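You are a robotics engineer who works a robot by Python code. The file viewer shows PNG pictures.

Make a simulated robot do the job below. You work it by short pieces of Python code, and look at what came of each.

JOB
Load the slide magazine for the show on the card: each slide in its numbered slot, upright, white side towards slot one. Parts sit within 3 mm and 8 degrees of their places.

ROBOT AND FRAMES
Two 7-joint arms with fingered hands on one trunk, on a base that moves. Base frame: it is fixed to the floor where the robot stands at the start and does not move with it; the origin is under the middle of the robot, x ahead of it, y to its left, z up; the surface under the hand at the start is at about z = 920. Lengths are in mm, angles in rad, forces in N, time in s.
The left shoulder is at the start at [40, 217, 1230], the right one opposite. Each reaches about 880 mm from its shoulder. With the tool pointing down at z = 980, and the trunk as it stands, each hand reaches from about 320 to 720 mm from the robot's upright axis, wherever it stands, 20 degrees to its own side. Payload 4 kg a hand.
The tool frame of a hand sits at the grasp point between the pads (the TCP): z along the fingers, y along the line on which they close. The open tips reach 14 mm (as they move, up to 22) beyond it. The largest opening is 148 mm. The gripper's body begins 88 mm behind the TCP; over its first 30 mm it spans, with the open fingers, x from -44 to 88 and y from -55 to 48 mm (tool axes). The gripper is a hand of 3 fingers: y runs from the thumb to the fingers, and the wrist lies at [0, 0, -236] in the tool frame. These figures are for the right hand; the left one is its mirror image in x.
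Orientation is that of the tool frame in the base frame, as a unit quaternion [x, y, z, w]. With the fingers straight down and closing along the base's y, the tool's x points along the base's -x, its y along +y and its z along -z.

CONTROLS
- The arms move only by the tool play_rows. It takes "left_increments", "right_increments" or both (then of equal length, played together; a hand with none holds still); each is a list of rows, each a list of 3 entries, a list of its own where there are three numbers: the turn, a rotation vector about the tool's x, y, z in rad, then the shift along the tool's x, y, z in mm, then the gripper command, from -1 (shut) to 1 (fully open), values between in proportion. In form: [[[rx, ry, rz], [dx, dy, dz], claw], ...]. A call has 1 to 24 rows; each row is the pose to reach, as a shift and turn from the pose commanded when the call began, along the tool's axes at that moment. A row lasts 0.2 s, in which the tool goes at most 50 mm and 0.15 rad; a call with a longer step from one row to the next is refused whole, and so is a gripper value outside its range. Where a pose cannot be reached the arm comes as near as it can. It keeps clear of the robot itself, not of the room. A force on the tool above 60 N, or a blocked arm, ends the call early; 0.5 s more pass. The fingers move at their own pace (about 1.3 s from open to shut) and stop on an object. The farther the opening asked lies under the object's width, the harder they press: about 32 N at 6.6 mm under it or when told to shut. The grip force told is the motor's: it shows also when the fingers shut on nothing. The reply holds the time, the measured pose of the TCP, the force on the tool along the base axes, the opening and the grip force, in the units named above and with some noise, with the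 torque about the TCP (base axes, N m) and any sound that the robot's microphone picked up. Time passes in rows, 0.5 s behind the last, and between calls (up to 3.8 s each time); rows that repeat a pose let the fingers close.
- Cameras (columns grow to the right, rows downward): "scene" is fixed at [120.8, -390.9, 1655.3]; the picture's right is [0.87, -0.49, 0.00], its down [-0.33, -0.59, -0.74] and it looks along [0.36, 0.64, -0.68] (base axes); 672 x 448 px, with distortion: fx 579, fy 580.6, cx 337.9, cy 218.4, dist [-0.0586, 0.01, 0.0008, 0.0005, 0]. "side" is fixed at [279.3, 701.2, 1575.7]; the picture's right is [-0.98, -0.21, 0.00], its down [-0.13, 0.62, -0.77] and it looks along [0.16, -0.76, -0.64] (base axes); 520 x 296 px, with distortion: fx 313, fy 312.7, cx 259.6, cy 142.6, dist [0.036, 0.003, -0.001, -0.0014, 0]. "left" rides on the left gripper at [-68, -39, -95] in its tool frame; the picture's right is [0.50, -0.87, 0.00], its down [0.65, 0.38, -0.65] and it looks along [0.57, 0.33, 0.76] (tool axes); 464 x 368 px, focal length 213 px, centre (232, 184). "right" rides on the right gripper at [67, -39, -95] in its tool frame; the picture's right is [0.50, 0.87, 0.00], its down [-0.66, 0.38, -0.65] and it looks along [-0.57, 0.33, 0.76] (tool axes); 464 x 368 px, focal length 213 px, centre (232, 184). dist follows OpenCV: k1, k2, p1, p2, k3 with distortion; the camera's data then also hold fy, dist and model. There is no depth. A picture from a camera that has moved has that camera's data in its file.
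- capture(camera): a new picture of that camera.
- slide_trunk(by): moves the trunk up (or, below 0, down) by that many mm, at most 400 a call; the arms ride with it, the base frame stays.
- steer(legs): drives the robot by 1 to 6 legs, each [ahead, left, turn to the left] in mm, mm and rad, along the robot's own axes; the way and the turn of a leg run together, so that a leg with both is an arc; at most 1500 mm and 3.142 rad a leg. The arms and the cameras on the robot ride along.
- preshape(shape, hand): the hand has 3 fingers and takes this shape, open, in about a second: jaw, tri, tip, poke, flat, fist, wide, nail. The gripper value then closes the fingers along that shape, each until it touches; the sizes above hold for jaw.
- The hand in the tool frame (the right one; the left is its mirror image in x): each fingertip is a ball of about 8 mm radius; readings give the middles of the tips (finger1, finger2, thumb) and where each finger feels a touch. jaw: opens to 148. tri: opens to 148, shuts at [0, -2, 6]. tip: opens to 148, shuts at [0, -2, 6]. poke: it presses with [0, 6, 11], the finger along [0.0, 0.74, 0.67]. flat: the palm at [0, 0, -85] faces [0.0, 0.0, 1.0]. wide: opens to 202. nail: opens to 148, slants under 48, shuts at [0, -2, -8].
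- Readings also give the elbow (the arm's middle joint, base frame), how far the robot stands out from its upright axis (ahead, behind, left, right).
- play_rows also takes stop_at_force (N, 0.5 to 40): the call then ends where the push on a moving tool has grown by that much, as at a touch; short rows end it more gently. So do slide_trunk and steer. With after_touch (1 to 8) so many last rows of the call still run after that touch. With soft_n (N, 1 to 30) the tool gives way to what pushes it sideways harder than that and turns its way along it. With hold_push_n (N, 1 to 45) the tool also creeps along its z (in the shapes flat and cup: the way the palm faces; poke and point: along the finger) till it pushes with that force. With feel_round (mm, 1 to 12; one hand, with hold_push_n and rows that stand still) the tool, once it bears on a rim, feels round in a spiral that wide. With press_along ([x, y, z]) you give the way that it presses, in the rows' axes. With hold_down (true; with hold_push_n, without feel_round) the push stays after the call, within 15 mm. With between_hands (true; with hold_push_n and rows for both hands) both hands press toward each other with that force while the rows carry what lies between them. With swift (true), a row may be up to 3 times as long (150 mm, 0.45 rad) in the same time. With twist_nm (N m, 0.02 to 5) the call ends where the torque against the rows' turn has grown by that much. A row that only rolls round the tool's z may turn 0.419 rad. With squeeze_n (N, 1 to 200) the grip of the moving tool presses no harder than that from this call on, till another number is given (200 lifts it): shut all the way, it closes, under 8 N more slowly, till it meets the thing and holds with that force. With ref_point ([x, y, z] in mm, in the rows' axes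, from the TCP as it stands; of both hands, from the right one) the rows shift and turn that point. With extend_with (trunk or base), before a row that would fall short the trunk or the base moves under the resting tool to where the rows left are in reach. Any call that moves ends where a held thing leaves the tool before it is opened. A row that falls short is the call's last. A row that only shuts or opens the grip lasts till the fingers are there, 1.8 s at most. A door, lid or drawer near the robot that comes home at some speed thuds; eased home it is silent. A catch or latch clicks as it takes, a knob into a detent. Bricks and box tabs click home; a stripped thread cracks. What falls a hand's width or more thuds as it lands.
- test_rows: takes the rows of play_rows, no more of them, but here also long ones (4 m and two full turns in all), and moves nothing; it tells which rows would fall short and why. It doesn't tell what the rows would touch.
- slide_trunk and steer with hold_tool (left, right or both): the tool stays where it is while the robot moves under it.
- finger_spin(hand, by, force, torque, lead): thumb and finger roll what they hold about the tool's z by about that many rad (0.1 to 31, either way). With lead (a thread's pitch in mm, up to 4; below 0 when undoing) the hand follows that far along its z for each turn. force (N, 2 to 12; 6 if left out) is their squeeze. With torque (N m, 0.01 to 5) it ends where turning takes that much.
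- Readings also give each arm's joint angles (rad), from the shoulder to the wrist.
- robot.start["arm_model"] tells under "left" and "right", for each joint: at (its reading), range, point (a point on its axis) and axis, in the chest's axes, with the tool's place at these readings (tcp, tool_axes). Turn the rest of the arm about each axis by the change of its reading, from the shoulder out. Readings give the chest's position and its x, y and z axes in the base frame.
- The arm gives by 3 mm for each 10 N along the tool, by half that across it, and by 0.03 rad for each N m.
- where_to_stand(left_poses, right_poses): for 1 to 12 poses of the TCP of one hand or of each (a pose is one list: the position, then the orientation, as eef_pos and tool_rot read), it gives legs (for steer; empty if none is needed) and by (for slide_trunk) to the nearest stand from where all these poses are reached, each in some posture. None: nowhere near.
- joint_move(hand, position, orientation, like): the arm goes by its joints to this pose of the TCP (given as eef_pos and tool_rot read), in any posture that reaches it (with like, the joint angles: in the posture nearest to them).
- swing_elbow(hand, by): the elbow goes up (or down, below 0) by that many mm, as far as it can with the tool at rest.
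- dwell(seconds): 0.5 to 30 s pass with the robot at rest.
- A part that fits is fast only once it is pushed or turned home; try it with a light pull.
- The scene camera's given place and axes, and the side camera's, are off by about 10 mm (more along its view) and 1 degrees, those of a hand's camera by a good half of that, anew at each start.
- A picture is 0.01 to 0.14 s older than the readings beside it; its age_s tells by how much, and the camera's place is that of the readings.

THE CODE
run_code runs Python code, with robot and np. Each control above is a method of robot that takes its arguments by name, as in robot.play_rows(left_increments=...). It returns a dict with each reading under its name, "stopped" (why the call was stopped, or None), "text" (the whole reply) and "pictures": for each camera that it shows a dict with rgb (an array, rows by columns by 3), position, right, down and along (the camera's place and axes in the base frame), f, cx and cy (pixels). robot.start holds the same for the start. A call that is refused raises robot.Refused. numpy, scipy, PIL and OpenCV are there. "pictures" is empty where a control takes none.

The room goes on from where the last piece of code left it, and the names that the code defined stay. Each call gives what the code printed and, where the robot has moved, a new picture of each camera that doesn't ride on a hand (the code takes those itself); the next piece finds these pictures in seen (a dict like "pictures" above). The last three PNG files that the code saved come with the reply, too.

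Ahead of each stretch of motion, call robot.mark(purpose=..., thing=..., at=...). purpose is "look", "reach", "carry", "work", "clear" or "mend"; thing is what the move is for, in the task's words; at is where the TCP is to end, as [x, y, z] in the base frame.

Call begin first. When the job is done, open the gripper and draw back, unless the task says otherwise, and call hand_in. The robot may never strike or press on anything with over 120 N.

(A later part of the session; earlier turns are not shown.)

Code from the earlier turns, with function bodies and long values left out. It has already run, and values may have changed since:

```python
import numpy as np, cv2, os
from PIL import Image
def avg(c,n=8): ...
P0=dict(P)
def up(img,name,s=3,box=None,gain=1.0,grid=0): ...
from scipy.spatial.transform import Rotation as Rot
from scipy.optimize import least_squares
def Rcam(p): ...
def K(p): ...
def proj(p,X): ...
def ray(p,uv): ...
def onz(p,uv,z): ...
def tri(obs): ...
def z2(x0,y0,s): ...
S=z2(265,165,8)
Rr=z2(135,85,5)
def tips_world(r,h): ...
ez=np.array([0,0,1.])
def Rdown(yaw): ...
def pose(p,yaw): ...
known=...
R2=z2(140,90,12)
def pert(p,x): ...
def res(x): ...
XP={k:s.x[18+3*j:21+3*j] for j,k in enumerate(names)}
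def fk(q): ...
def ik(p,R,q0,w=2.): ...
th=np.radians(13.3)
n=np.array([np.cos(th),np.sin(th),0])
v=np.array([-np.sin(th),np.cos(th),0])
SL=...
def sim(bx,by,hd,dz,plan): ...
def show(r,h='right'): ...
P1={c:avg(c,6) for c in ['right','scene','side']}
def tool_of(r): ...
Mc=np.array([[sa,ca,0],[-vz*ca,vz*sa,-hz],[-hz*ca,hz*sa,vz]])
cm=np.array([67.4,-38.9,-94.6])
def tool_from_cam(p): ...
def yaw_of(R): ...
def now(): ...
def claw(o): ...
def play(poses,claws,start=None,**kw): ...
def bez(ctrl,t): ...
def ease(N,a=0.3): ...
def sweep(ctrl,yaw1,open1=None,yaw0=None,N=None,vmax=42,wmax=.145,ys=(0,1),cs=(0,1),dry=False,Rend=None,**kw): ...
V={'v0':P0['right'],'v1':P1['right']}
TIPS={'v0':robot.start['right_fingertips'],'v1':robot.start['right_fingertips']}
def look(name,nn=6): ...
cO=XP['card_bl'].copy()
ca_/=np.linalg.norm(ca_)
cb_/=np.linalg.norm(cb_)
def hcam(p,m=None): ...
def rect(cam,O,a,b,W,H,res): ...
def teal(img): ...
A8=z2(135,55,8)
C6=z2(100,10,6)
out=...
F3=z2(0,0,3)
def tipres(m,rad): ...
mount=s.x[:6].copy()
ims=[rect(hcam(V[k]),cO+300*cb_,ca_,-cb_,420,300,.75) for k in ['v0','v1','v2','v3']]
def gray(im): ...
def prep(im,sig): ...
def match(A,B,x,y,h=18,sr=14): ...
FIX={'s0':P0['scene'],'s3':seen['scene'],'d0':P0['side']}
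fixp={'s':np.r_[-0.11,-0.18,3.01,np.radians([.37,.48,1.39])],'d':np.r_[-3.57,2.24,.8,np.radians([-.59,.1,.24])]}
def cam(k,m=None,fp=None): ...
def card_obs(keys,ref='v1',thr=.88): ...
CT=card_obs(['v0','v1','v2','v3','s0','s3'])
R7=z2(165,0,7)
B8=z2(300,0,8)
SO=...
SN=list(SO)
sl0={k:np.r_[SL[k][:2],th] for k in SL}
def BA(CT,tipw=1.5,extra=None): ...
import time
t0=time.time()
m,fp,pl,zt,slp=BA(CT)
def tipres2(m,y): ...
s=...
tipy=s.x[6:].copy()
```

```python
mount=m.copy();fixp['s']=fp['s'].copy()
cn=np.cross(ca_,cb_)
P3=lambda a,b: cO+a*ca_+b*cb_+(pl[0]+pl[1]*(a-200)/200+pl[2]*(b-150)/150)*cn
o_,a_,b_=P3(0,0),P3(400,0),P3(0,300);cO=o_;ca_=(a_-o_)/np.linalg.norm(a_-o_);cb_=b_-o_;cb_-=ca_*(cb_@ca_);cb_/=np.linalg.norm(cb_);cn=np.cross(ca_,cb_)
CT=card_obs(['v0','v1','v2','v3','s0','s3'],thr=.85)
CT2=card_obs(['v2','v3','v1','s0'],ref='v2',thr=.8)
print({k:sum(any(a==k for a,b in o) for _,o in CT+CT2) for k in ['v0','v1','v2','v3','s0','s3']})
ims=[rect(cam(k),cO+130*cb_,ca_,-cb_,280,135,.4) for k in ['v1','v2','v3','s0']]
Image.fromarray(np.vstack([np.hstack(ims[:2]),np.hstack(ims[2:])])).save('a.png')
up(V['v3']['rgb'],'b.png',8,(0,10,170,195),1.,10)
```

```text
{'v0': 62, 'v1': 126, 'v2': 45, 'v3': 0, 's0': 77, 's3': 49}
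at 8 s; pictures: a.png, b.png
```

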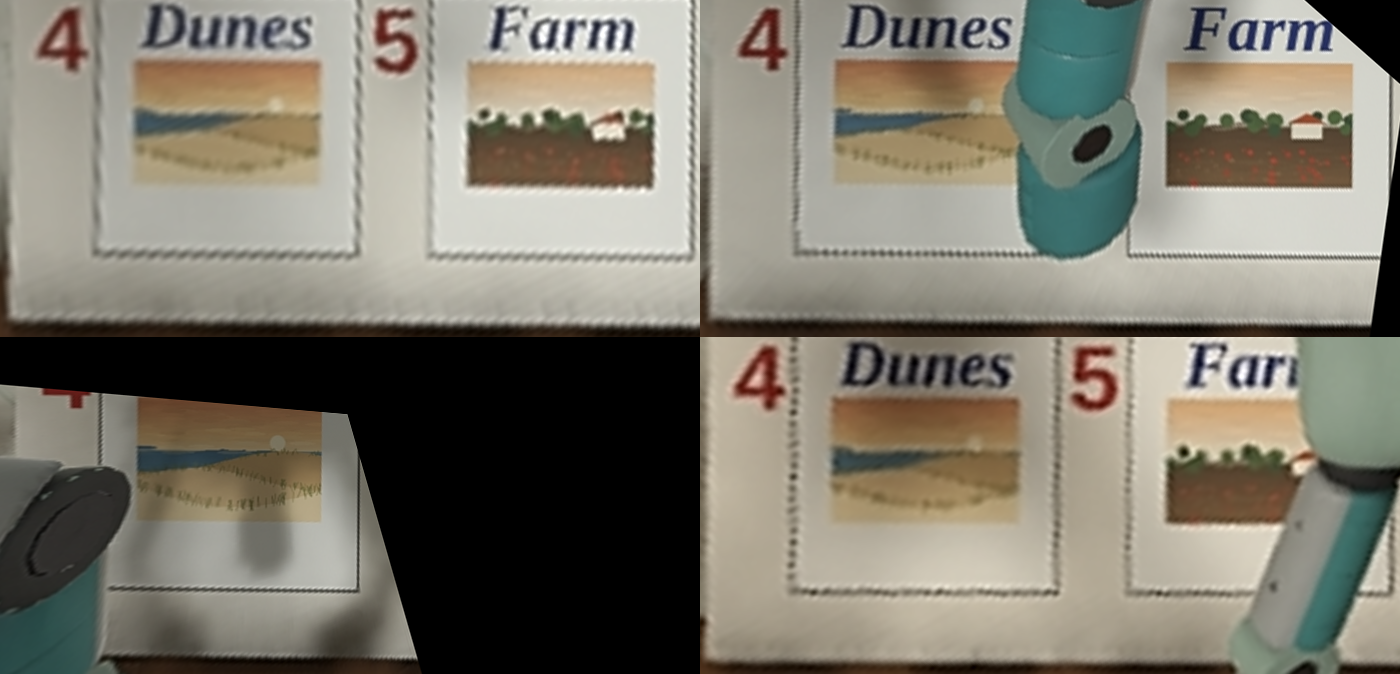

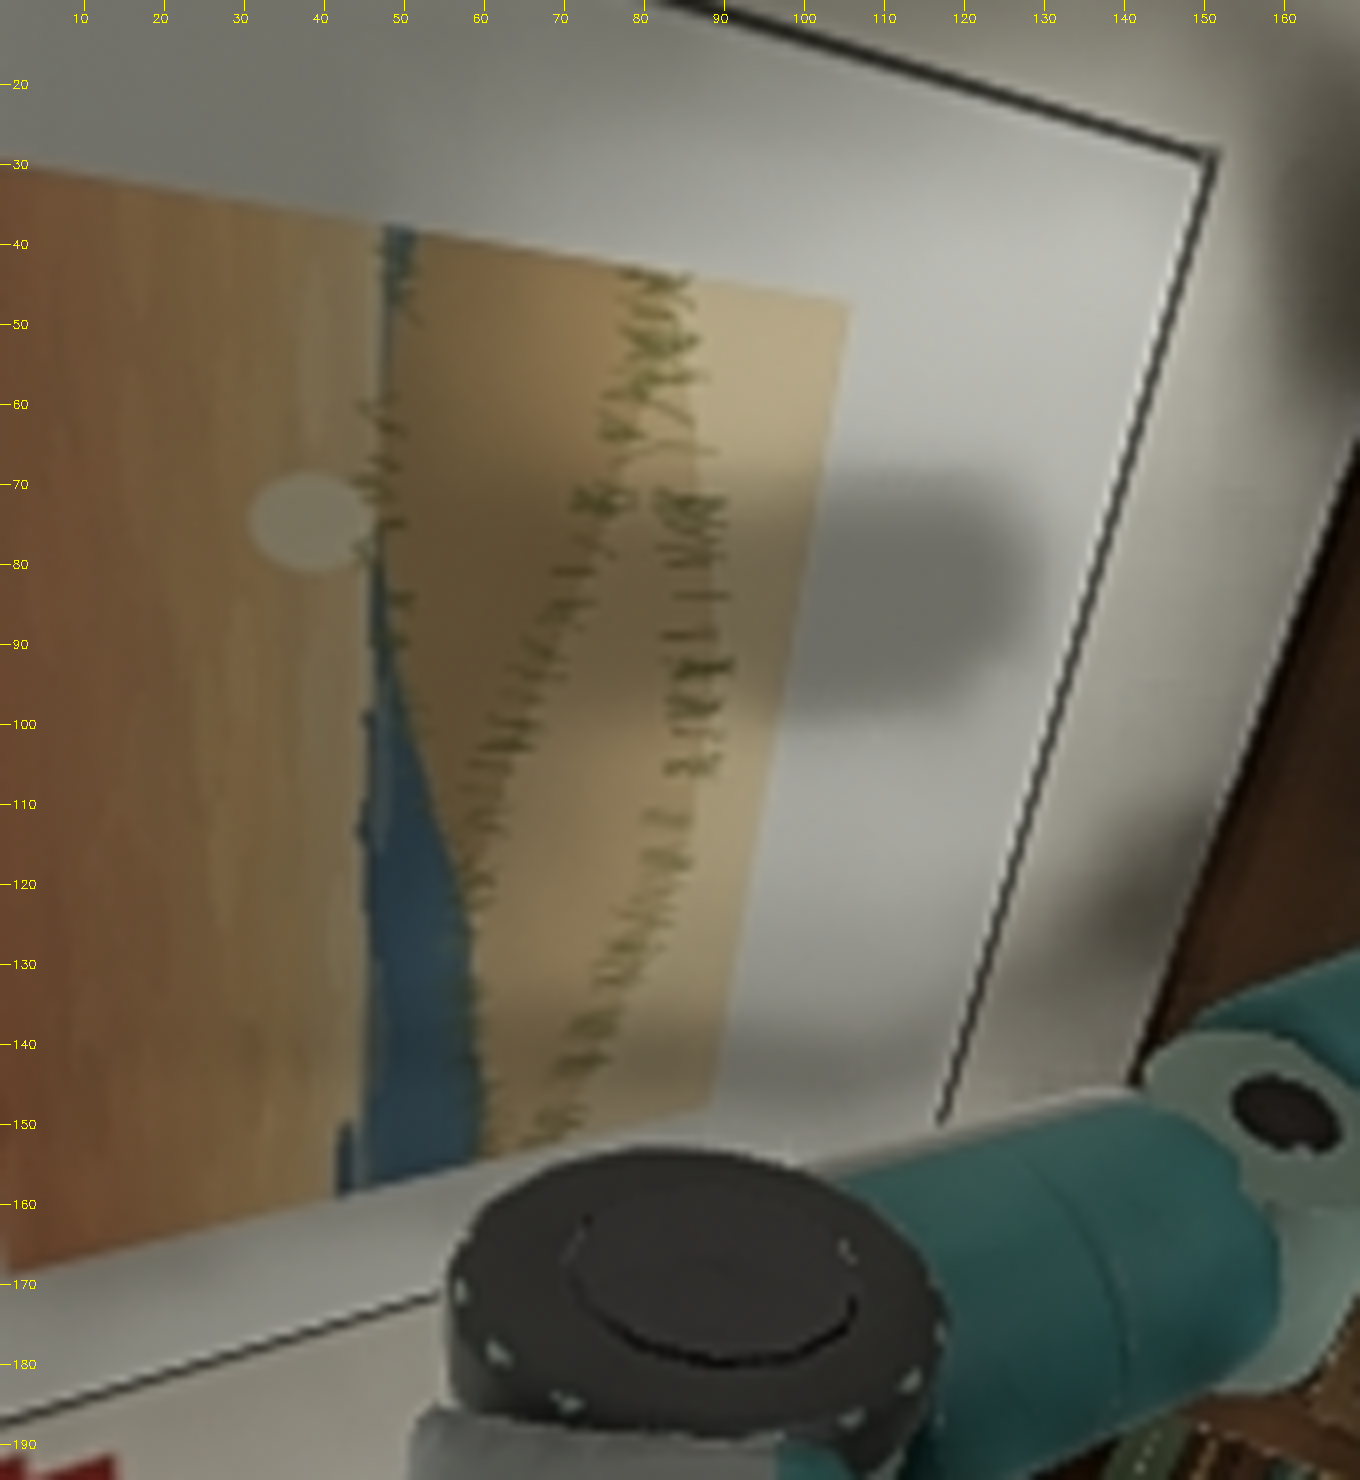

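```python
def fromrect(k,x,y): return (k,proj(cam(k),cO+130*cb_+x*.4*ca_-y*.4*cb_)[0])
E8=z2(0,10,8)
CT3=[(None,[fromrect('v1',276,105),fromrect('v2',276,105),('v3',np.array(E8(312,522))),fromrect('s0',275,105)]),
(None,[fromrect('v1',134,184),fromrect('v2',134.5,184),('v3',np.array(E8(710,1104))),fromrect('s0',131,184)]),
(None,[fromrect('v1',321,185),('v3',np.array(E8(853,302))),fromrect('s0',319,185)]),
(None,[fromrect('v1',357,256),('v3',np.array(E8(1213,157))),fromrect('s0',357,257)]),
(None,[fromrect('v1',134,61),fromrect('v2',135,60),('v3',np.array(E8(6,1272))),fromrect('s0',131,61)])]
def rays(p,uv):
    nn_=cv2.undistortPoints(np.array(uv,float).reshape(-1,1,2),K(p),np.array(p.get('dist',np.zeros(5)),float))[:,0]
    d=np.c_[nn_,np.ones(len(nn_))]@Rcam(p);return d/np.linalg.norm(d,axis=1)[:,None]
def BA2(CT,tipw=1.,free0=0.01,wsig=.3):
    keys=sorted({k for _,o in CT for k,_ in o}|{k for s_ in SO.values() for e in s_.values() for k,_ in e})
    byk={k:(np.array([j for j,(_,o) in enumerate(CT) for a,b in o if a==k],int),np.array([b for _,o in CT for a,b in o if a==k])) for k in keys}
    ns=len(SN)
    def unpack(x): return x[:6],{'s':x[6:12],'d':fixp['d']},x[12:15],x[15],x[16],x[17:23],x[23:29],x[29:].reshape(ns,3)
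    def f(x):
        m,fp,pl,zt,w,ty,d0,sl=unpack(x);C={k:cam(k,m,fp) for k in keys};C['v0']=pert(C['v0'],d0)
        N_=cn-pl[1]/200*ca_-pl[2]/150*cb_;O=cO+200*ca_+150*cb_+pl[0]*cn
        X=np.zeros((len(CT),3));W=np.zeros(len(CT))
        for k in keys:
            i,uv=byk[k]
            if len(i):
                d=rays(C[k],uv);t=((O-C[k]['position'])@N_)/(d@N_);ww=(C[k]['f']/t)**2
                np.add.at(X,i,(C[k]['position']+d*t[:,None])*ww[:,None]);np.add.at(W,i,ww)
        X/=W[:,None]
        r=[m[:3]/4,m[3:]/.008,fp['s'][:3]/8,fp['s'][3:]/.015,tipres2(m,ty)/tipw/2,[(w-50)/wsig,(ty[2]-8)/.7],d0[:3]/free0,d0[3:]/free0*600]
        for k in keys:
            if len(byk[k][0]): r.append((proj(C[k],X[byk[k][0]])-byk[k][1]).ravel()/.35)
        for j,k in enumerate(SN):
            vv=np.array([-np.sin(sl[j,2]),np.cos(sl[j,2]),0]);c=np.r_[sl[j,:2],zt];r.append([(sl[j,2]-sl[:,2].mean())/.005])
            for e,sg in(('r',-1),('l',1)):
                for kk,uv in SO[k][e]: r.append((proj(C[kk],c+sg*w/2*vv)[0]-uv)/.45)
        for c,X_,uv in known:
            if c=='scene': r.append((proj(C['s0'],X_)[0]-uv)/1.5)
        return np.concatenate(r)
    x0=np.r_[mount,fixp['s'],0,0,0,974.7,50,tipy,np.zeros(6),np.concatenate([slp[k] for k in SN])]
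    s=least_squares(f,x0,loss='soft_l1',x_scale='jac',max_nfev=20)
    m,fp,pl,zt,w,ty,d0,sl=unpack(s.x);sg=np.sqrt(np.diag(np.linalg.pinv(s.jac.T@s.jac)))
    print('cost',s.cost,'mount',m[:3],np.degrees(m[3:]),'+-',sg[:3],np.degrees(sg[3:6]),'\n scene',fp['s'][:3],np.degrees(fp['s'][3:]),'plane',pl,'ztop',zt,'w',w,'tip',ty,'d0',d0[:3],np.degrees(d0[3:]))
    print({k:np.array([sl[j,:2]@n[:2],sl[j,:2]@v[:2],np.degrees(sl[j,2])]).round(1).tolist() for j,k in enumerate(SN)})
    return m,fp,pl,zt,{k:sl[j] for j,k in enumerate(SN)}
o1=BA2(CT+CT2+CT3);o2=BA2(CT+CT2+CT3,free0=5);o3=BA2(CT+CT2+CT3,tipw=8,free0=5)
```

```text
cost 75.32810664991092 mount [ 4.62  1.49 -7.81] [-0.27  0.29 -0.3 ] +- [0.4  0.26 1.12] [0.03 0.08 0.05] 
 scene [-8.77  2.22  8.99] [0.22 0.3  0.74] plane [ 0.68  0.96 -0.35] ztop 977.6505249710971 w 49.36549994718722 tip [10.33 12.    7.99 -0.01  0.65  0.83] d0 [-0. -0. -0.] [-0.  0. -0.]
{'Orchard': [569.5, 175.6, 13.0], 'Dahlia': [568.9, 102.3, 13.0], 'Dunes': [570.5, 248.9, 13.0], 'Harbour': [489.4, 102.9, 13.0], 'Bay': [490.1, 176.5, 13.0], 'Meadow': [491.7, 249.9, 13.0], 'Lavender': [568.7, 28.9, 13.0], 'Farm': [488.9, 29.7, 13.0]}
cost 65.57578430339511 mount [ 5.07  0.27 -8.8 ] [-0.44  0.2  -0.21] +- [0.56 0.45 1.26] [0.06 0.08 0.18] 
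 scene [-11.95  -1.96  11.81] [0.33 0.31 0.61] plane [-0.63  0.89 -0.32] ztop 977.8791692053804 w 49.64265552340149 tip [10.45 12.78  7.9   0.04  0.66  0.83] d0 [-1.81 -0.85 -0.79] [-0.07 -0.05 -0.13]
{'Orchard': [570.3, 175.8, 12.8], 'Dahlia': [569.5, 102.0, 12.8], 'Dunes': [571.4, 249.7, 12.8], 'Harbour': [489.5, 102.8, 12.8], 'Bay': [490.3, 176.8, 12.8], 'Meadow': [492.0, 250.9, 12.8], 'Lavender': [569.0, 28.2, 12.8], 'Farm': [488.8, 29.2, 12.8]}
cost 52.39886751191676 mount [ 5.59  0.32 -4.3 ] [-0.42  0.14 -0.08] +- [0.58 0.6  1.82] [0.07 0.09 0.19] 
 scene [-12.81  -1.36   9.1 ] [0.28 0.38 0.49] plane [-2.95  1.36 -0.5 ] ztop 973.3580857936118 w 49.65356627305887 tip [10.69  9.38  8.    0.01  0.97  1.19] d0 [-2.06 -1.   -0.37] [-0.07  0.02 -0.12]
{'Orchard': [570.4, 175.6, 12.7], 'Dahlia': [569.5, 101.7, 12.7], 'Dunes': [571.7, 249.5, 12.6], 'Harbour': [489.4, 102.7, 12.7], 'Bay': [490.4, 176.8, 12.7], 'Meadow': [492.3, 250.9, 12.7], 'Lavender': [568.8, 27.9, 12.7], 'Farm': [488.6, 29.1, 12.7]}
at 8 s; pictures: none, as the robot has not moved
```

```python
mount=np.r_[4.8,1.1,-5.5,np.radians([-.33,.22,-.24])];slp=o1[4];fixp['s']=o1[1]['s']
def UV(u_,v_,z_): return u_*n+v_*v+z_*ez
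YA=np.radians(13.0)+np.pi;YB=np.radians(13.0)
r=sweep([UV(566.3,176.2,972.5)],YA,open1=36,vmax=14)
look('v4');up(V['v4']['rgb'],'r.png',8,(135,85,325,270),1.3,10)
```

```text
stopped None | t 8.9 | pos [508.9, 301.8, 972.3] rot [0.784, -0.621, 0.0, -0.002] F [0.0, 0.2, -0.4] M [0.02, 0.0, 0.0] open 34.9 grip 0.0
  tips [[21.8, 12.0, 6.3], [-22.6, 12.2, 5.8], [-0.1, -26.1, 5.5]] q [1.649, 0.168, -1.742, 1.597, -2.014, 1.684, 0.819] elbow [469.0, 25.7, 1250.2]
v4 tool [509.26 302.19 973.38] yaw -166.9 z-axis [   3.4     2.77 -999.99]
at 9 s; pictures: scene, side, r.png
```

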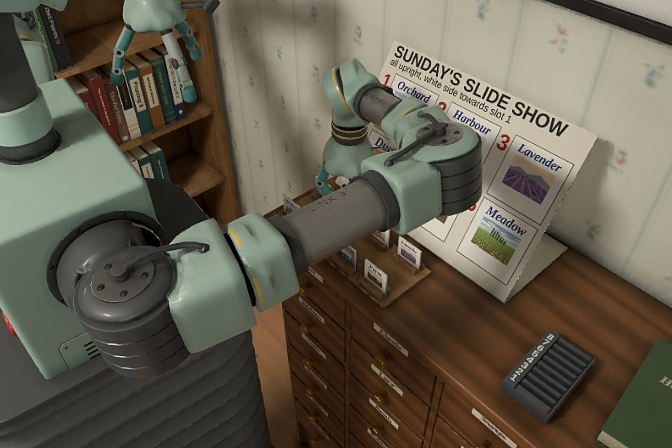

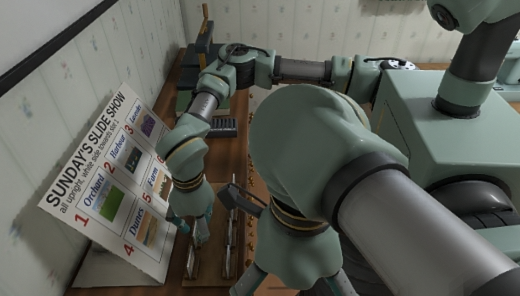

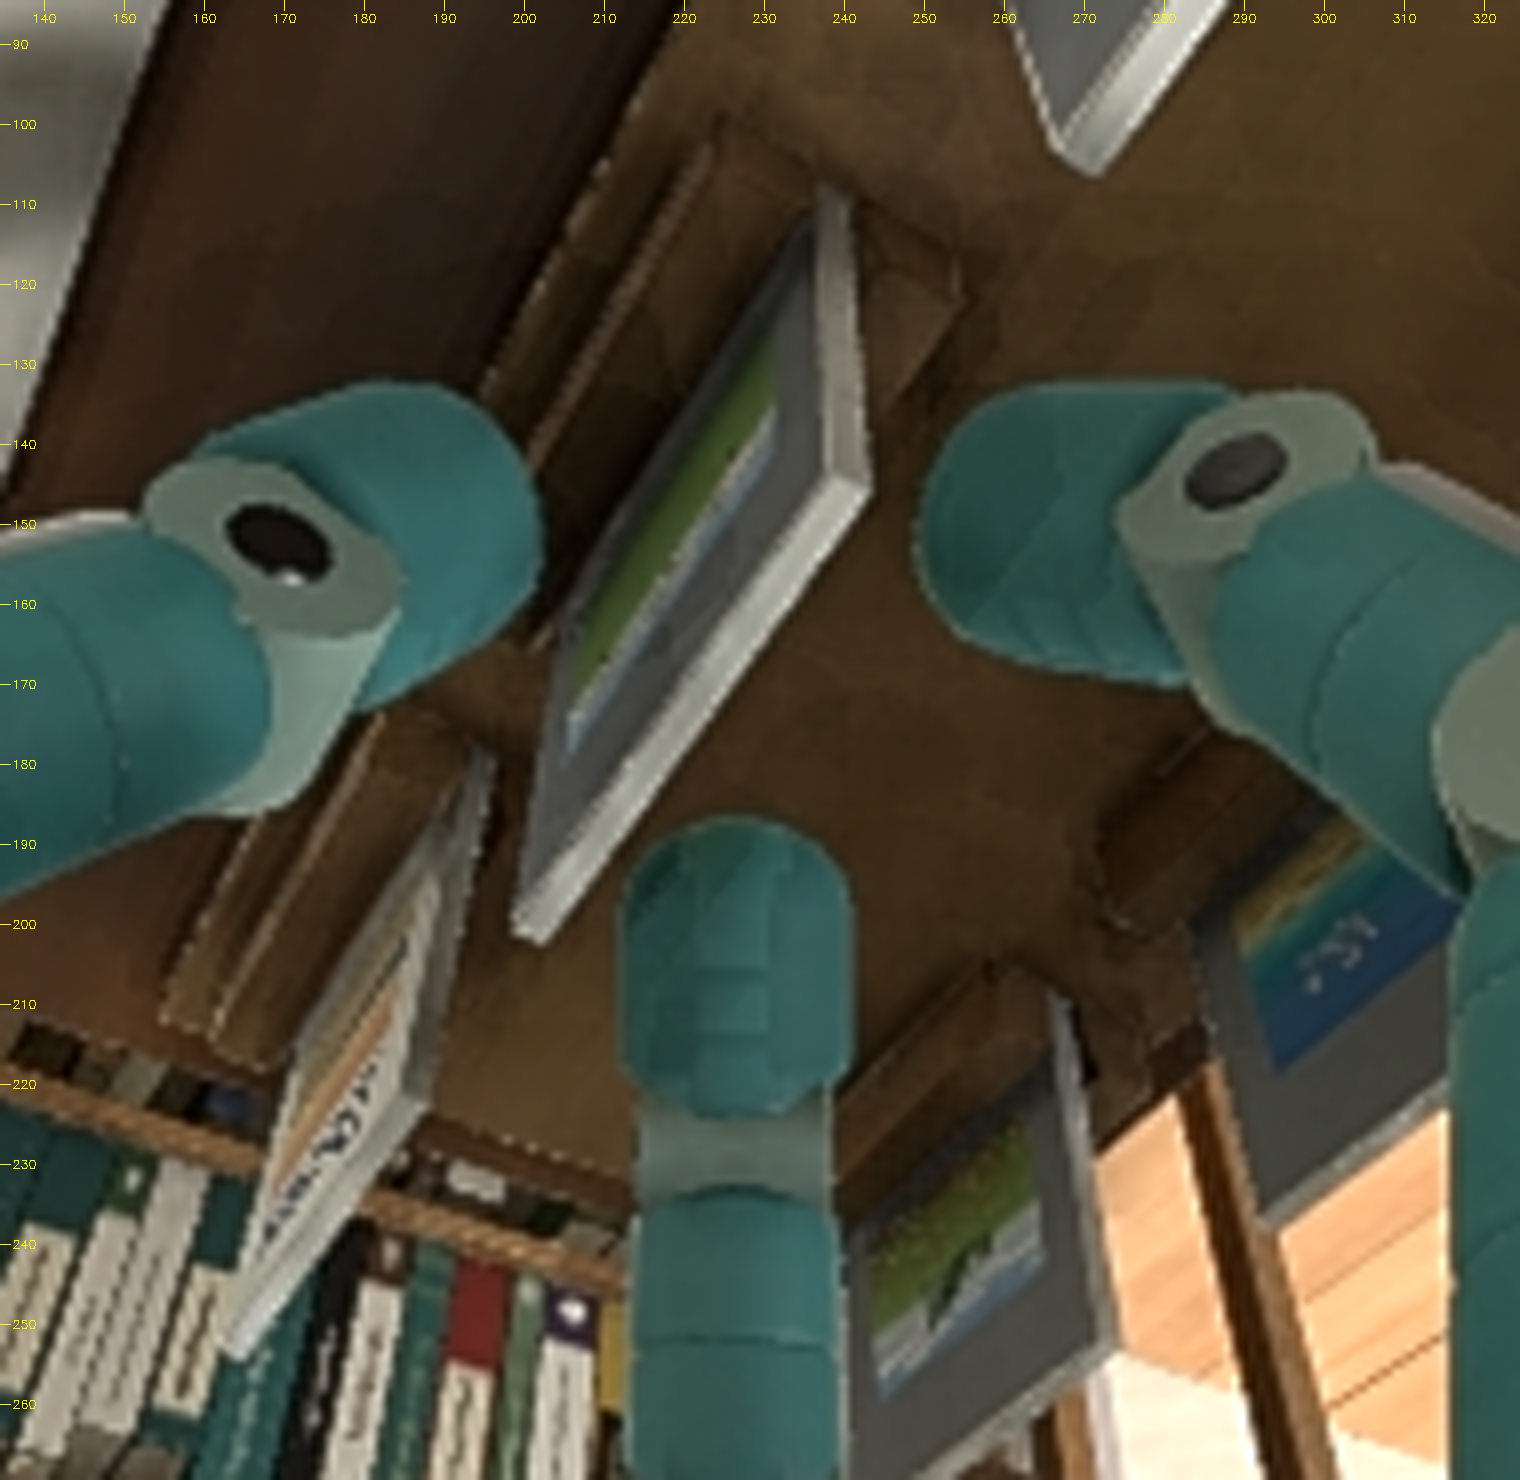

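```python
A4=z2(135,85,8)
SO['Orchard']['r'].append(('v4',A4(850,483)));SO['Orchard']['l'].append(('v4',A4(526,936)))
SO['Dahlia']['l'].append(('v4',A4(1076,164)));SO['Dunes']['r'].append(('v4',A4(416,1103)));SO['Dunes']['l'].append(('v4',A4(231,1354)))
SO['Meadow']['r'].append(('v4',A4(1112,1347)));SO['Bay']['l'].append(('v4',A4(1264,1232)))
def autosil(vn,i,guess):
    # refine outline points along the local normal on the teal measure
    im=V[vn]['rgb'].astype(float);return guess
out[('v4',2)]=[A4(*a) for a in [(215,437),(290,406),(350,386),(400,381),(450,392),(500,430),(532,480),(544,535),(533,590),(495,632),(440,668),(380,702)]]
out[('v4',0)]=[A4(*a) for a in [(1190,381),(1110,381),(1040,383),(990,398),(950,435),(923,490),(914,545),(927,597),(965,637),(1025,663),(1100,677),(1160,686)]]
out[('v4',1)]=[A4(*a) for a in [(618,1000),(618,940),(628,885),(655,848),(695,823),(738,816),(785,826),(825,856),(848,900),(855,950),(855,1010)]]
caps={('v4',2):A4(279,544),('v4',0):A4(1236,471),('v3',2):A8(206,754),('v3',0):A8(1330,672),('v2',2):C6(166,762),('v2',0):C6(1416,706),('v1',2):F3(205,333),('v1',0):F3(1135,338)}
def tipres3(m,y):
    rho,fil,Lz,off,Lc,wc=y[:6];tilt=dict(zip(['v1','v2','v3','v4','v5'],y[6:]))
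    Rc=Mc@Rot.from_rotvec(m[3:6]).as_matrix().T;c=cm+m[:3];r=[];tt=np.linspace(-16,16,65)
    for (vn,i),uvs in out.items():
        T=np.array(TIPS[vn][i],float);rr=np.mean([np.hypot(*t[:2]) for t in TIPS[vn]]);rr=.5*rr+.5*np.hypot(*T[:2])
        ang=np.radians([30,150,-90][i]);e=np.array([np.cos(ang),np.sin(ang),0]);T=e*rr+6*ez
        a=ez*np.cos(tilt[vn])-e*np.sin(tilt[vn]);b=e*np.cos(tilt[vn])+ez*np.sin(tilt[vn]);T=T+off*b
        uv=np.array(uvs);d=np.c_[(uv[:,0]-232)/213.2,(uv[:,1]-184)/213.2,np.ones(len(uv))]@Rc;d/=np.linalg.norm(d,axis=1)[:,None]
        Q=c+d[:,None,:]*((d@(T-c))[:,None]+tt)[:,:,None]-T
        h=Q@a;rr=np.linalg.norm(Q-h[...,None]*a,axis=2);q1=rr-(rho-fil);q2=h-(Lz-fil)
        sd_=np.hypot(np.maximum(q1,0),np.maximum(q2,0))+np.minimum(np.maximum(q1,q2),0)-fil
        r.append(sd_.min(1)*(.4 if vn=='v1' else 1))
        if (vn,i) in caps:
            t=np.cross(ez,e);t*=np.sign(t@c);Xc=Rc@(T-Lc*a+wc*t-c);r.append((Xc[:2]/Xc[2]*213.2+[232,184]-caps[(vn,i)])*.5)
    return np.concatenate(r)
for fr in [0.008,0.001]:
    s=least_squares(lambda x:np.r_[tipres3(x[:6],x[6:])/.3,x[:3]/5,(x[3:6]-mount[3:])/fr,(x[8]-8)/3,x[9]/2],np.r_[mount,9.5,6,8,0,15,9,0,.5,.7,.75])
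    sg=np.sqrt(np.diag(np.linalg.pinv(s.jac.T@s.jac)))
    print(s.x[:3],np.degrees(s.x[3:6]),s.x[6:12],np.degrees(s.x[12:]),'rms',tipres3(s.x[:6],s.x[6:]).std(),'+-',sg[:3])
tipy3=s.x[6:].copy();mt=s.x[:6].copy()
tipy_old=tipy;tipres2=tipres3
import inspect
def BA3(CT,tipw=1.,free0=2,wsig=.3):
    keys=sorted({k for _,o in CT for k,_ in o}|{k for s_ in SO.values() for e in s_.values() for k,_ in e})
    byk={k:(np.array([j for j,(_,o) in enumerate(CT) for a,b in o if a==k],int),np.array([b for _,o in CT for a,b in o if a==k])) for k in keys}
    ns=len(SN);nt=len(tipy3)
    def unpack(x): return x[:6],{'s':x[6:12],'d':fixp['d']},x[12:15],x[15],x[16],x[23:23+nt],x[17:23],x[23+nt:].reshape(ns,3)
    def f(x):
        m,fp,pl,zt,w,ty,d0,sl=unpack(x);C={k:cam(k,m,fp) for k in keys};C['v0']=pert(C['v0'],d0)
        N_=cn-pl[1]/200*ca_-pl[2]/150*cb_;O=cO+200*ca_+150*cb_+pl[0]*cn
        X=np.zeros((len(CT),3));W=np.zeros(len(CT))
        for k in keys:
            i,uv=byk[k]
            if len(i):
                d=rays(C[k],uv);t=((O-C[k]['position'])@N_)/(d@N_);ww=(C[k]['f']/t)**2
                np.add.at(X,i,(C[k]['position']+d*t[:,None])*ww[:,None]);np.add.at(W,i,ww)
        X/=W[:,None]
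        r=[m[:3]/4,m[3:]/.008,fp['s'][:3]/8,fp['s'][3:]/.015,tipres3(m,ty)/tipw,[(w-50)/wsig,(ty[2]-8)/3,ty[3]/2],d0[:3]/free0,d0[3:]/free0*600]
        for k in keys:
            if len(byk[k][0]): r.append((proj(C[k],X[byk[k][0]])-byk[k][1]).ravel()/.35)
        for j,k in enumerate(SN):
            vv=np.array([-np.sin(sl[j,2]),np.cos(sl[j,2]),0]);c=np.r_[sl[j,:2],zt];r.append([(sl[j,2]-sl[:,2].mean())/.005])
            for e,sg in(('r',-1),('l',1)):
                for kk,uv in SO[k][e]: r.append((proj(C[kk],c+sg*w/2*vv)[0]-uv)/.45)
        for c,X_,uv in known:
            if c=='scene': r.append((proj(C['s0'],X_)[0]-uv)/1.5)
        return np.concatenate(r)
    x0=np.r_[mount,fixp['s'],0,0,0,975,50,np.zeros(6),tipy3,np.concatenate([slp[k] for k in SN])]
    s=least_squares(f,x0,loss='soft_l1',x_scale='jac',max_nfev=20)
    m,fp,pl,zt,w,ty,d0,sl=unpack(s.x);sg=np.sqrt(np.diag(np.linalg.pinv(s.jac.T@s.jac)))
    print('cost',s.cost,'mount',m[:3],np.degrees(m[3:]),'+-',sg[:3],np.degrees(sg[3:6]),'\n scene',fp['s'][:3],np.degrees(fp['s'][3:]),'plane',pl,'ztop',zt,'w',w,'tip',ty,'d0',d0[:3],np.degrees(d0[3:]))
    print({k:np.array([sl[j,:2]@n[:2],sl[j,:2]@v[:2],np.degrees(sl[j,2])]).round(1).tolist() for j,k in enumerate(SN)})
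    return m,fp,pl,zt,{k:sl[j] for j,k in enumerate(SN)}
o1=BA3(CT+CT2+CT3,tipw=.6)
p_,R_=tool_from_cam(V['v4']);print('slide top in tool frame',R_.T@(np.r_[o1[4]['Orchard'][:2],o1[3]]-p_))
```

```text
[-2.63 -5.21 -4.92] [-3.44  2.13 -1.08] [ 9.93  9.15  7.65  0.66 19.63  5.83] [-15.96  18.77  33.67  34.78] rms 0.6999242020088711 +- [0.53 0.48 0.53]
[ 0.72  1.53 -4.34] [-0.63  0.39 -0.09] [ 9.77  8.75  7.27  0.03 18.21  4.71] [-15.17  21.14  36.6   37.68] rms 0.8557086182920554 +- [0.43 0.26 0.45]
cost 148.61817561547565 mount [ 5.22 -0.11 -6.64] [-0.5   0.16 -0.14] +- [0.45 0.2  0.61] [0.03 0.07 0.11] 
 scene [-12.1   -1.63  10.94] [0.33 0.39 0.52] plane [-1.75  1.18 -0.42] ztop 976.0699134997532 w 49.69514485549863 tip [10.42  9.25  9.4   3.6  14.75  4.53 -0.26  0.42  0.64  0.73] d0 [-1.34 -0.98 -0.53] [-0.08  0.06 -0.08]
{'Orchard': [570.6, 176.1, 12.6], 'Dahlia': [569.6, 102.1, 12.6], 'Dunes': [571.6, 249.8, 12.5], 'Harbour': [489.7, 102.9, 12.7], 'Bay': [490.6, 177.3, 12.7], 'Meadow': [492.3, 251.1, 12.6], 'Lavender': [568.9, 28.0, 12.6], 'Farm': [488.8, 29.2, 12.6]}
slide top in tool frame [ 0.85 -5.53 -2.67]
at 9 s; pictures: none, as the robot has not moved
```

```python
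def tipres3(m,y,verbose=False):
    rho,fil,Lz,off,Lc,wc,Lct,wct,rhot=y[:9];tl=y[9:].reshape(-1,2);idx={'v1':0,'v2':1,'v3':2,'v4':3,'v5':4}
    Rc=Mc@Rot.from_rotvec(m[3:6]).as_matrix().T;c=cm+m[:3];r=[];tt=np.linspace(-16,16,65)
    for (vn,i),uvs in out.items():
        T=np.array(TIPS[vn][i],float);rr=np.mean([np.hypot(*t[:2]) for t in TIPS[vn]]);rr=.5*rr+.5*np.hypot(*T[:2])
        ang=np.radians([30,150,-90][i]);e=np.array([np.cos(ang),np.sin(ang),0]);T=e*rr+6*ez;ti=tl[idx[vn],int(i==2)];rh=rhot if i==2 else rho
        a=ez*np.cos(ti)-e*np.sin(ti);b=e*np.cos(ti)+ez*np.sin(ti);T=T+off*b
        uv=np.array(uvs);d=np.c_[(uv[:,0]-232)/213.2,(uv[:,1]-184)/213.2,np.ones(len(uv))]@Rc;d/=np.linalg.norm(d,axis=1)[:,None]
        Q=c+d[:,None,:]*((d@(T-c))[:,None]+tt)[:,:,None]-T
        h=Q@a;rr=np.linalg.norm(Q-h[...,None]*a,axis=2);q1=rr-(rh-fil);q2=h-(Lz-fil)
        sd_=np.hypot(np.maximum(q1,0),np.maximum(q2,0))+np.minimum(np.maximum(q1,q2),0)-fil
        r.append(sd_.min(1)*(.4 if vn=='v1' else 1))
        if (vn,i) in caps:
            t=np.cross(ez,e);t*=np.sign(t@c);Xc=Rc@(T-(Lct if i==2 else Lc)*a+(wct if i==2 else wc)*t-c);r.append((Xc[:2]/Xc[2]*213.2+[232,184]-caps[(vn,i)])*.5)
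            if verbose: print(vn,i,r[-2],r[-1])
        elif verbose: print(vn,i,r[-1])
    return np.concatenate(r)
for fr in [0.008,0.001]:
    s=least_squares(lambda x:np.r_[tipres3(x[:6],x[6:])/.3,x[:3]/5,(x[3:6]-mount[3:])/fr,(x[8]-8)/3,x[9]/2],np.r_[mount,9.5,6,8,0,15,8,15,8,9.5,0,0,.5,.5,.7,.7,.75,.75])
    sg=np.sqrt(np.diag(np.linalg.pinv(s.jac.T@s.jac)))
    print(s.x[:3],np.degrees(s.x[3:6]),s.x[6:15],np.degrees(s.x[15:]),'rms',tipres3(s.x[:6],s.x[6:]).std(),'+-',sg[:3])
tipy3=s.x[6:].copy();tipres3(s.x[:6],tipy3,True)
o1=BA3(CT+CT2+CT3,tipw=.5)
p_,R_=tool_from_cam(V['v4']);print('slide top in tool frame',R_.T@(np.r_[o1[4]['Orchard'][:2],o1[3]]-p_))
```

```text
[ 2.26  2.77 -5.32] [ 0.24  0.23 -0.2 ] [10.1   9.34  8.16  1.12 19.51  5.81 16.92  3.98  9.91] [-16.3  -14.77  29.41  11.5   45.37  26.25  46.2   26.58] rms 0.23773474613166848 +- [0.51 0.66 0.56]
[ 2.14  1.73 -4.85] [-0.29  0.22 -0.27] [10.08  9.08  8.02  1.12 19.49  5.91 16.62  4.03  9.93] [-16.49 -15.37  28.97  12.1   44.95  27.19  45.84  27.53] rms 0.2481516077437222 +- [0.38 0.26 0.44]
v3 2 [ 0.54  0.31  0.38  0.   -0.33 -0.2  -0.36 -0.71 -0.33  0.31 -0.3   0.05] [-0.02 -0.07]
v3 0 [ 0.14  0.44  0.09 -0.09  0.09  0.11 -0.03 -0.08  0.09  0.03  0.07 -0.13] [ 0.05 -0.  ]
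v3 1 [-0.11 -0.31 -0.4  -0.31 -0.05 -0.29 -0.24  0.17  0.65 -0.05  0.72]
v2 2 [-0.21 -0.01  0.12 -0.1   0.05  0.03 -0.58 -0.32 -0.08 -0.45 -0.21] [-0.   -0.08]
v2 0 [-0.7  -0.41 -0.2   0.2   0.53  0.32 -0.05 -0.42 -0.17  0.   -0.43] [0.01 0.05]
v2 1 [-0.08 -0.3  -0.19  0.15 -0.21 -0.31 -0.07 -0.13 -0.04]
v1 2 [-0.07  0.33 -0.14 -0.19  0.07  0.36  0.41] [-0.03  0.08]
v1 0 [ 0.14  0.09 -0.21 -0.37 -0.15  0.36  0.12] [-0.   -0.17]
v1 1 [-0.02  0.14  0.14  0.1  -0.05]
v4 2 [-0.12  0.18  0.15  0.12  0.22  0.1   0.21  0.44  0.57  0.17  0.15 -0.01] [0.06 0.08]
v4 0 [ 0.    0.   -0.05  0.07 -0.1  -0.16  0.2   0.41  0.11 -0.01  0.07 -0.01] [0.05 0.12]
v4 1 [ 0.26  0.28  0.1  -0.01  0.14  0.31  0.06 -0.14 -0.14  0.2   0.19]
cost 93.37443841146987 mount [ 4.48 -0.24 -6.9 ] [-0.51  0.2  -0.43] +- [0.43 0.23 0.52] [0.03 0.07 0.12] 
 scene [-9.2  -2.6  10.68] [0.33 0.38 0.78] plane [-1.71  0.35 -0.3 ] ztop 976.3921892443915 w 49.68124056498604 tip [10.4   8.78  8.45  3.   19.67  6.53 16.55  4.54 10.34 -0.27 -0.25  0.53  0.22  0.78  0.46  0.79  0.46] d0 [-0.37 -0.82 -0.64] [-0.09  0.02 -0.11]
{'Orchard': [570.4, 176.5, 12.9], 'Dahlia': [569.7, 102.6, 12.9], 'Dunes': [571.0, 250.1, 12.8], 'Harbour': [489.9, 103.0, 13.0], 'Bay': [490.4, 177.4, 13.0], 'Meadow': [491.7, 251.2, 12.9], 'Lavender': [569.3, 28.6, 12.9], 'Farm': [489.2, 29.3, 12.9]}
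slide top in tool frame [ 0.38 -5.28 -3.  ]
at 9 s; pictures: none, as the robot has not moved
```

```python
mount=np.r_[3.6,0.6,-6.0,np.radians([-.42,.2,-.35])];slp=o1[4];fixp['s']=o1[1]['s']
p_,R_=now()
r=play([(p_+.6*n,R_)]*2,[claw(24),-1],start=(p_,R_),squeeze_n=10)
print(r['text'])
look('v5');up(V['v5']['rgb'],'r.png',8,(135,85,325,270),1.3,10)
```

```text
stopped None | t 11.3 | pos [509.6, 303.1, 972.0] rot [0.784, -0.621, 0.001, 0.002] F [0.0, -0.2, 0.9] M [-0.02, -0.02, 0.03] open 5.3 grip 10.1
  tips [[7.4, 3.9, 5.2], [-6.7, 3.8, 5.2], [0.0, -11.5, 6.5]] q [1.649, 0.159, -1.747, 1.58, -2.009, 1.691, 0.805] elbow [472.6, 26.0, 1250.6]
clock: 11.3
left_eef_pos: [277.2, 512.3, 1198.0]
left_tool_rot: [-0.071, 0.997, -0.002, 0.0]
left_contact_force: [-0.4, 1.2, -0.6]
left_moment: [0.01, 0.02, 0.0]
left_opening: 148.0
left_finger_force: 0.0
left_shape: jaw
left_fingertips: [[-71.7, 41.3, 5.6], [70.7, 40.9, 5.9], [-0.1, -81.9, 5.9]]
left_joint angles: [-0.339, 2.187, 0.909, 2.34, -1.388, 1.784, -1.007]
left_elbow: [98.5, 729.4, 1440.3]
right_eef_pos: [509.6, 303.1, 972.0]
right_tool_rot: [0.784, -0.621, 0.001, 0.002]
right_contact_force: [0.0, -0.2, 0.9]
right_moment: [-0.02, -0.02, 0.03]
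right_opening: 5.3
right_finger_force: 10.1
right_shape: jaw
right_fingertips: [[7.4, 3.9, 5.2], [-6.7, 3.8, 5.2], [0.0, -11.5, 6.5]]
right_touch: [[3.9, 1.0, 4.8], [-3.5, 0.4, 5.1], [-0.1, -4.9, 5.4]]
right_joint angles: [1.649, 0.159, -1.747, 1.58, -2.009, 1.691, 0.805]
right_elbow: [472.6, 26.0, 1250.6]
right joints allow a turn about the tool's z of: [2.618, -3.84]
trunk travel left (down, up): [-400.0, 106.0]
robot x, y, heading: [34.9, 216.3, 0.136]
stands out: [549.0, 276.0, 578.0, 305.0]
chest position: [39.3, 216.5, 1229.2]
chest axes: [[0.9901, 0.1405, -0.0039], [-0.1405, 0.9901, -0.0014], [0.0037, 0.002, 1.0]]
v5 tool [510.76 301.55 973.16] yaw -166.81 z-axis [  -3.03   -5.28 -999.98]
at 11 s; pictures: scene, side, r.png
```

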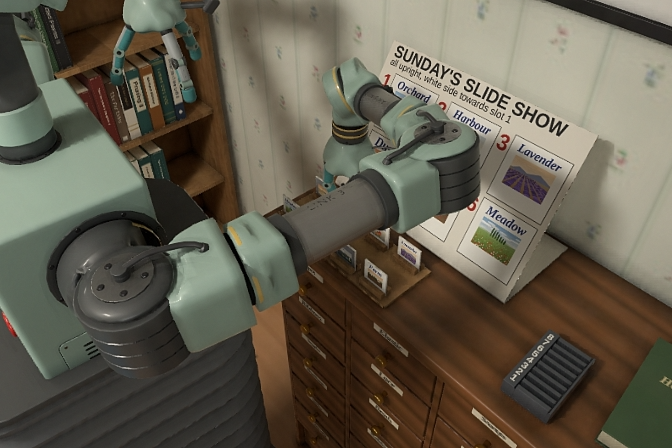

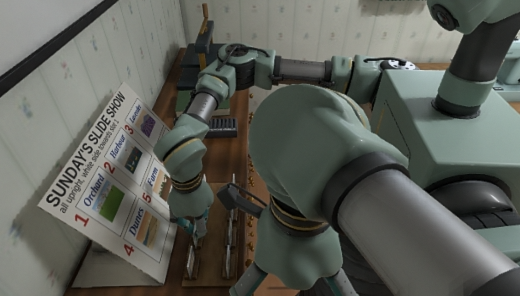

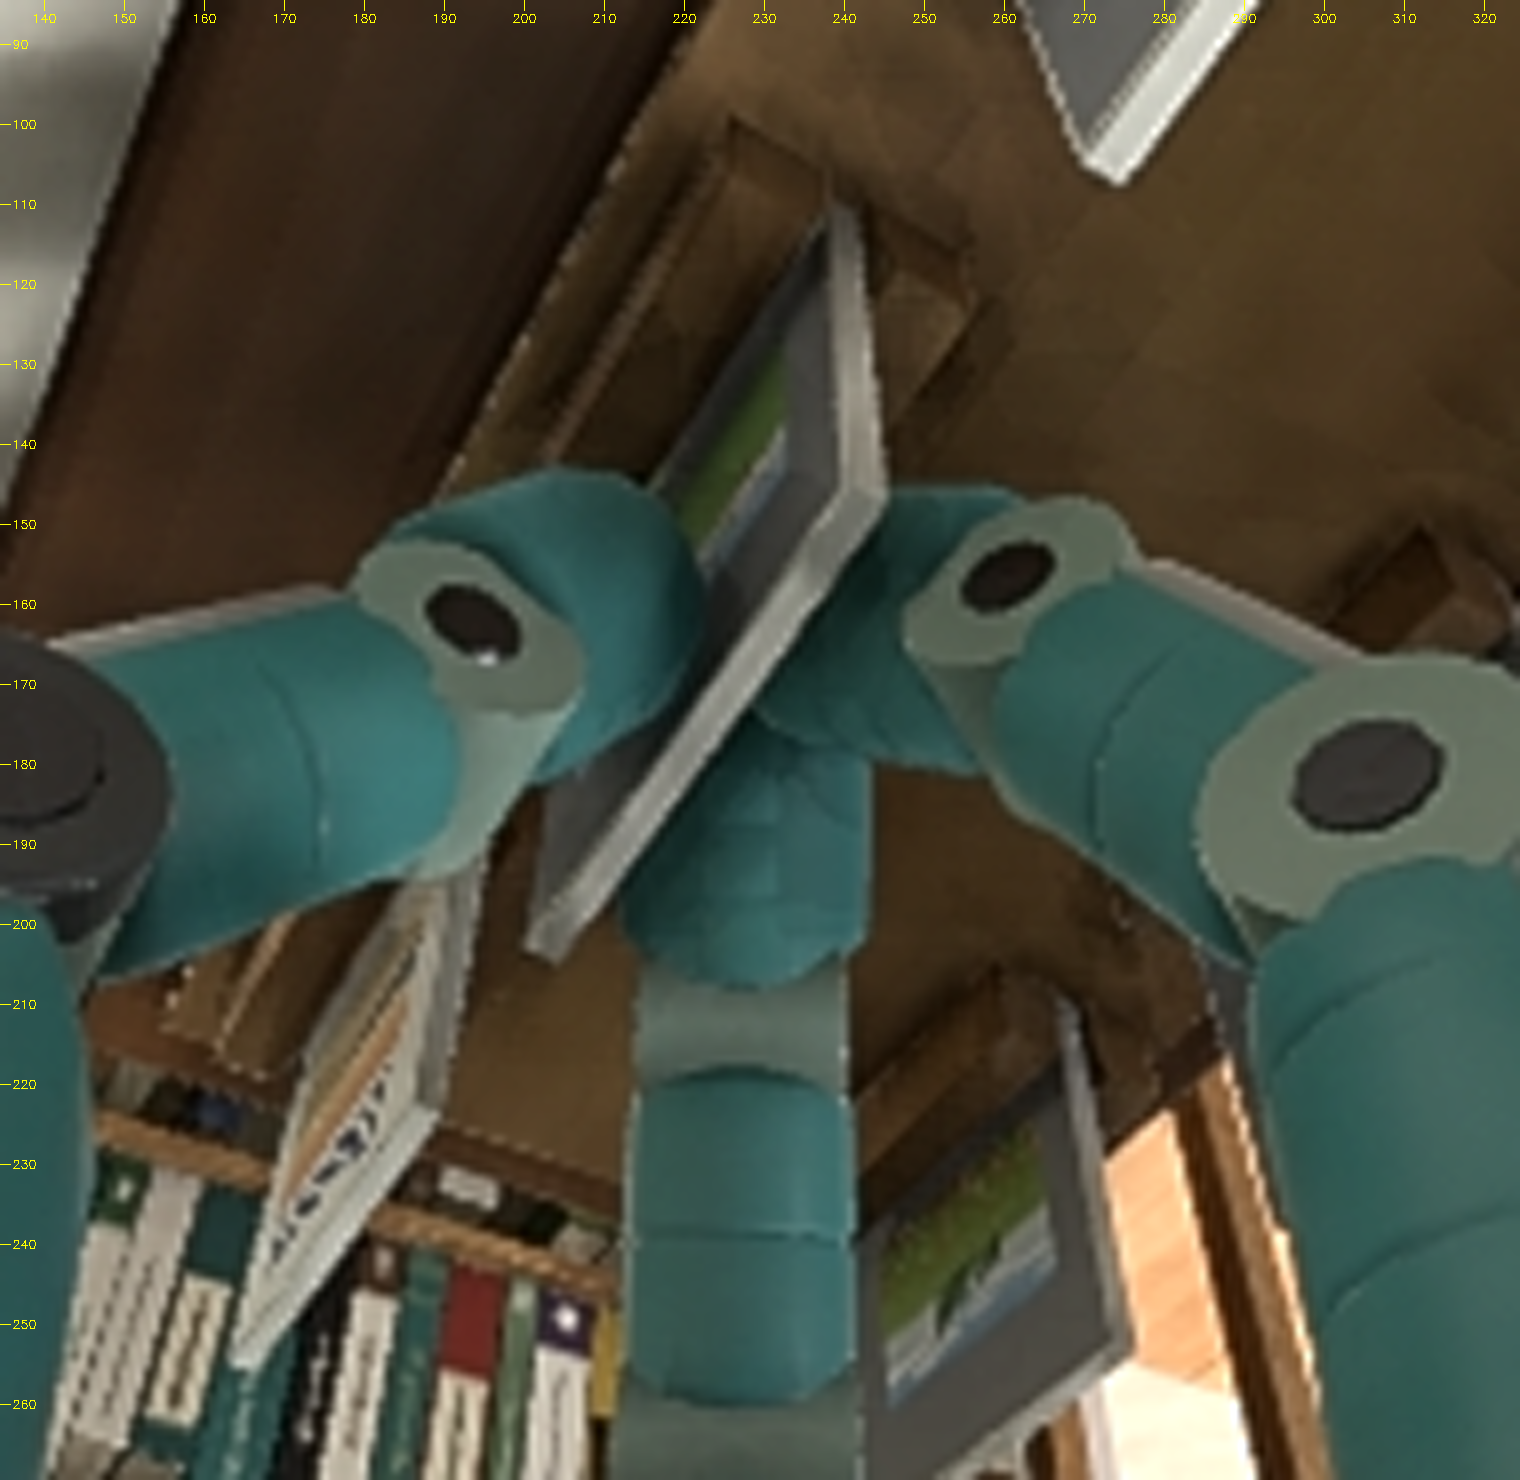

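```python
def toolcam(m=None,rgb=None):
    m=mount if m is None else m
    Rc=Mc@Rot.from_rotvec(m[3:6]).as_matrix().T
    return dict(position=cm+m[:3],right=Rc[0],down=Rc[1],along=Rc[2],f=213.2,cx=232.,cy=184.,rgb=rgb)
tc=toolcam()
for z_ in [-5,-3,-1,1]:
    a,b=onz(tc,A4(868,492),z_),onz(tc,A4(543,955),z_);print(z_,a,b,np.linalg.norm(a-b))
print('v4');
for z_ in [-3]:
    a,b=onz(tc,A4(850,483),z_),onz(tc,A4(526,936),z_);print(z_,a,b,np.linalg.norm(a-b))
for k,(a,b) in {'dahl':((1076,164),(1103,175)),'mead':((1112,1347),(1125,1347)),'dunes':((231,1354),(243,1362))}.items():
    X=onz(cam('v4'),A4(*a),976);print(k,proj(cam('v5'),X)[0]-A4(*b))
# magazine from the three calibrated views
FIX['s1']=P1['scene']
S3=z2(490,320,10)
MO={'far_left':[('s1',S3(603,90)),('v0',R2(578,953))],'far_right':[('s1',S3(1055,392)),('v0',R2(116,865))],'near_left':[('s1',S3(135,597)),('v0',R2(688,280))],'near_right':[('s1',S3(600,937)),('v0',R2(123,143))],
'nl_bot':[('s1',S3(103,695)),('v0',R2(700,208))],'nr_bot':[('s1',S3(565,1040)),('v0',R2(183,85))]}
for k,o in MO.items():
    X,e=tri([(cam(a),b) for a,b in o]);print(k,X,'uv',round(X@n,1),round(X@v,1),e, '| z=949:',[ (round(onz(cam(a),b,949 if 'bot' not in k else 920)@n,1),round(onz(cam(a),b,949 if 'bot' not in k else 920)@v,1)) for a,b in o])
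im=np.hstack([rect(cam(k),UV(640,-195,947),-v,-n,110,160,.15) for k in ['s1','v0']])
Image.fromarray(np.clip(im*1.6,0,255).astype(np.uint8)).save('a.png')
```

```text
-5 [25.02 -3.92 -5.  ] [-24.29  -3.74  -5.  ] 49.30639008319715
-3 [24.06 -3.21 -3.  ] [-26.28  -3.02  -3.  ] 50.33790452008412
-1 [23.09 -2.49 -1.  ] [-28.27  -2.29  -1.  ] 51.369418956971096
1 [22.13 -1.77  1.  ] [-30.27  -1.57   1.  ] 52.40093339385806
v4
-3 [24.04 -4.58 -3.  ] [-24.95  -5.16  -3.  ] 48.98738216863261
dahl [-2.17  1.85]
mead [-1.22  0.92]
dunes [-0.74  0.84]
far_left [655.91 -73.13 936.78] uv 621.5 -222.1 [[-0.1, 0.2], [-0.1, 0.1]] | z=949: [(np.float64(611.8), np.float64(-225.2)), (np.float64(611.5), np.float64(-221.8))]
far_right [ 672.48 -149.51  942.14] uv 620.1 -300.2 [[0.3, -0.3], [0.1, -0.3]] | z=949: [(np.float64(613.6), np.float64(-301.2)), (np.float64(615.3), np.float64(-298.7))]
near_left [ 532.01 -107.27  938.97] uv 493.1 -226.8 [[-0.1, 0.0], [-0.1, 0.1]] | z=949: [(np.float64(486.7), np.float64(-229.4)), (np.float64(488.5), np.float64(-226.4))]
near_right [ 548.96 -182.79  946.58] uv 492.2 -304.2 [[0.5, -0.3], [0.3, -0.4]] | z=949: [(np.float64(489.7), np.float64(-304.3)), (np.float64(491.9), np.float64(-304.0))]
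nl_bot [ 530.54 -108.67  916.09] uv 491.3 -227.8 [[-0.0, 0.0], [-0.0, 0.0]] | z=949: [(np.float64(488.9), np.float64(-228.8)), (np.float64(489.7), np.float64(-227.7))]
nr_bot [ 553.03 -182.36  913.39] uv 496.2 -304.7 [[0.2, -0.1], [0.1, -0.1]] | z=949: [(np.float64(491.8), np.float64(-305.5)), (np.float64(493.7), np.float64(-303.3))]
at 11 s; pictures: a.png
```

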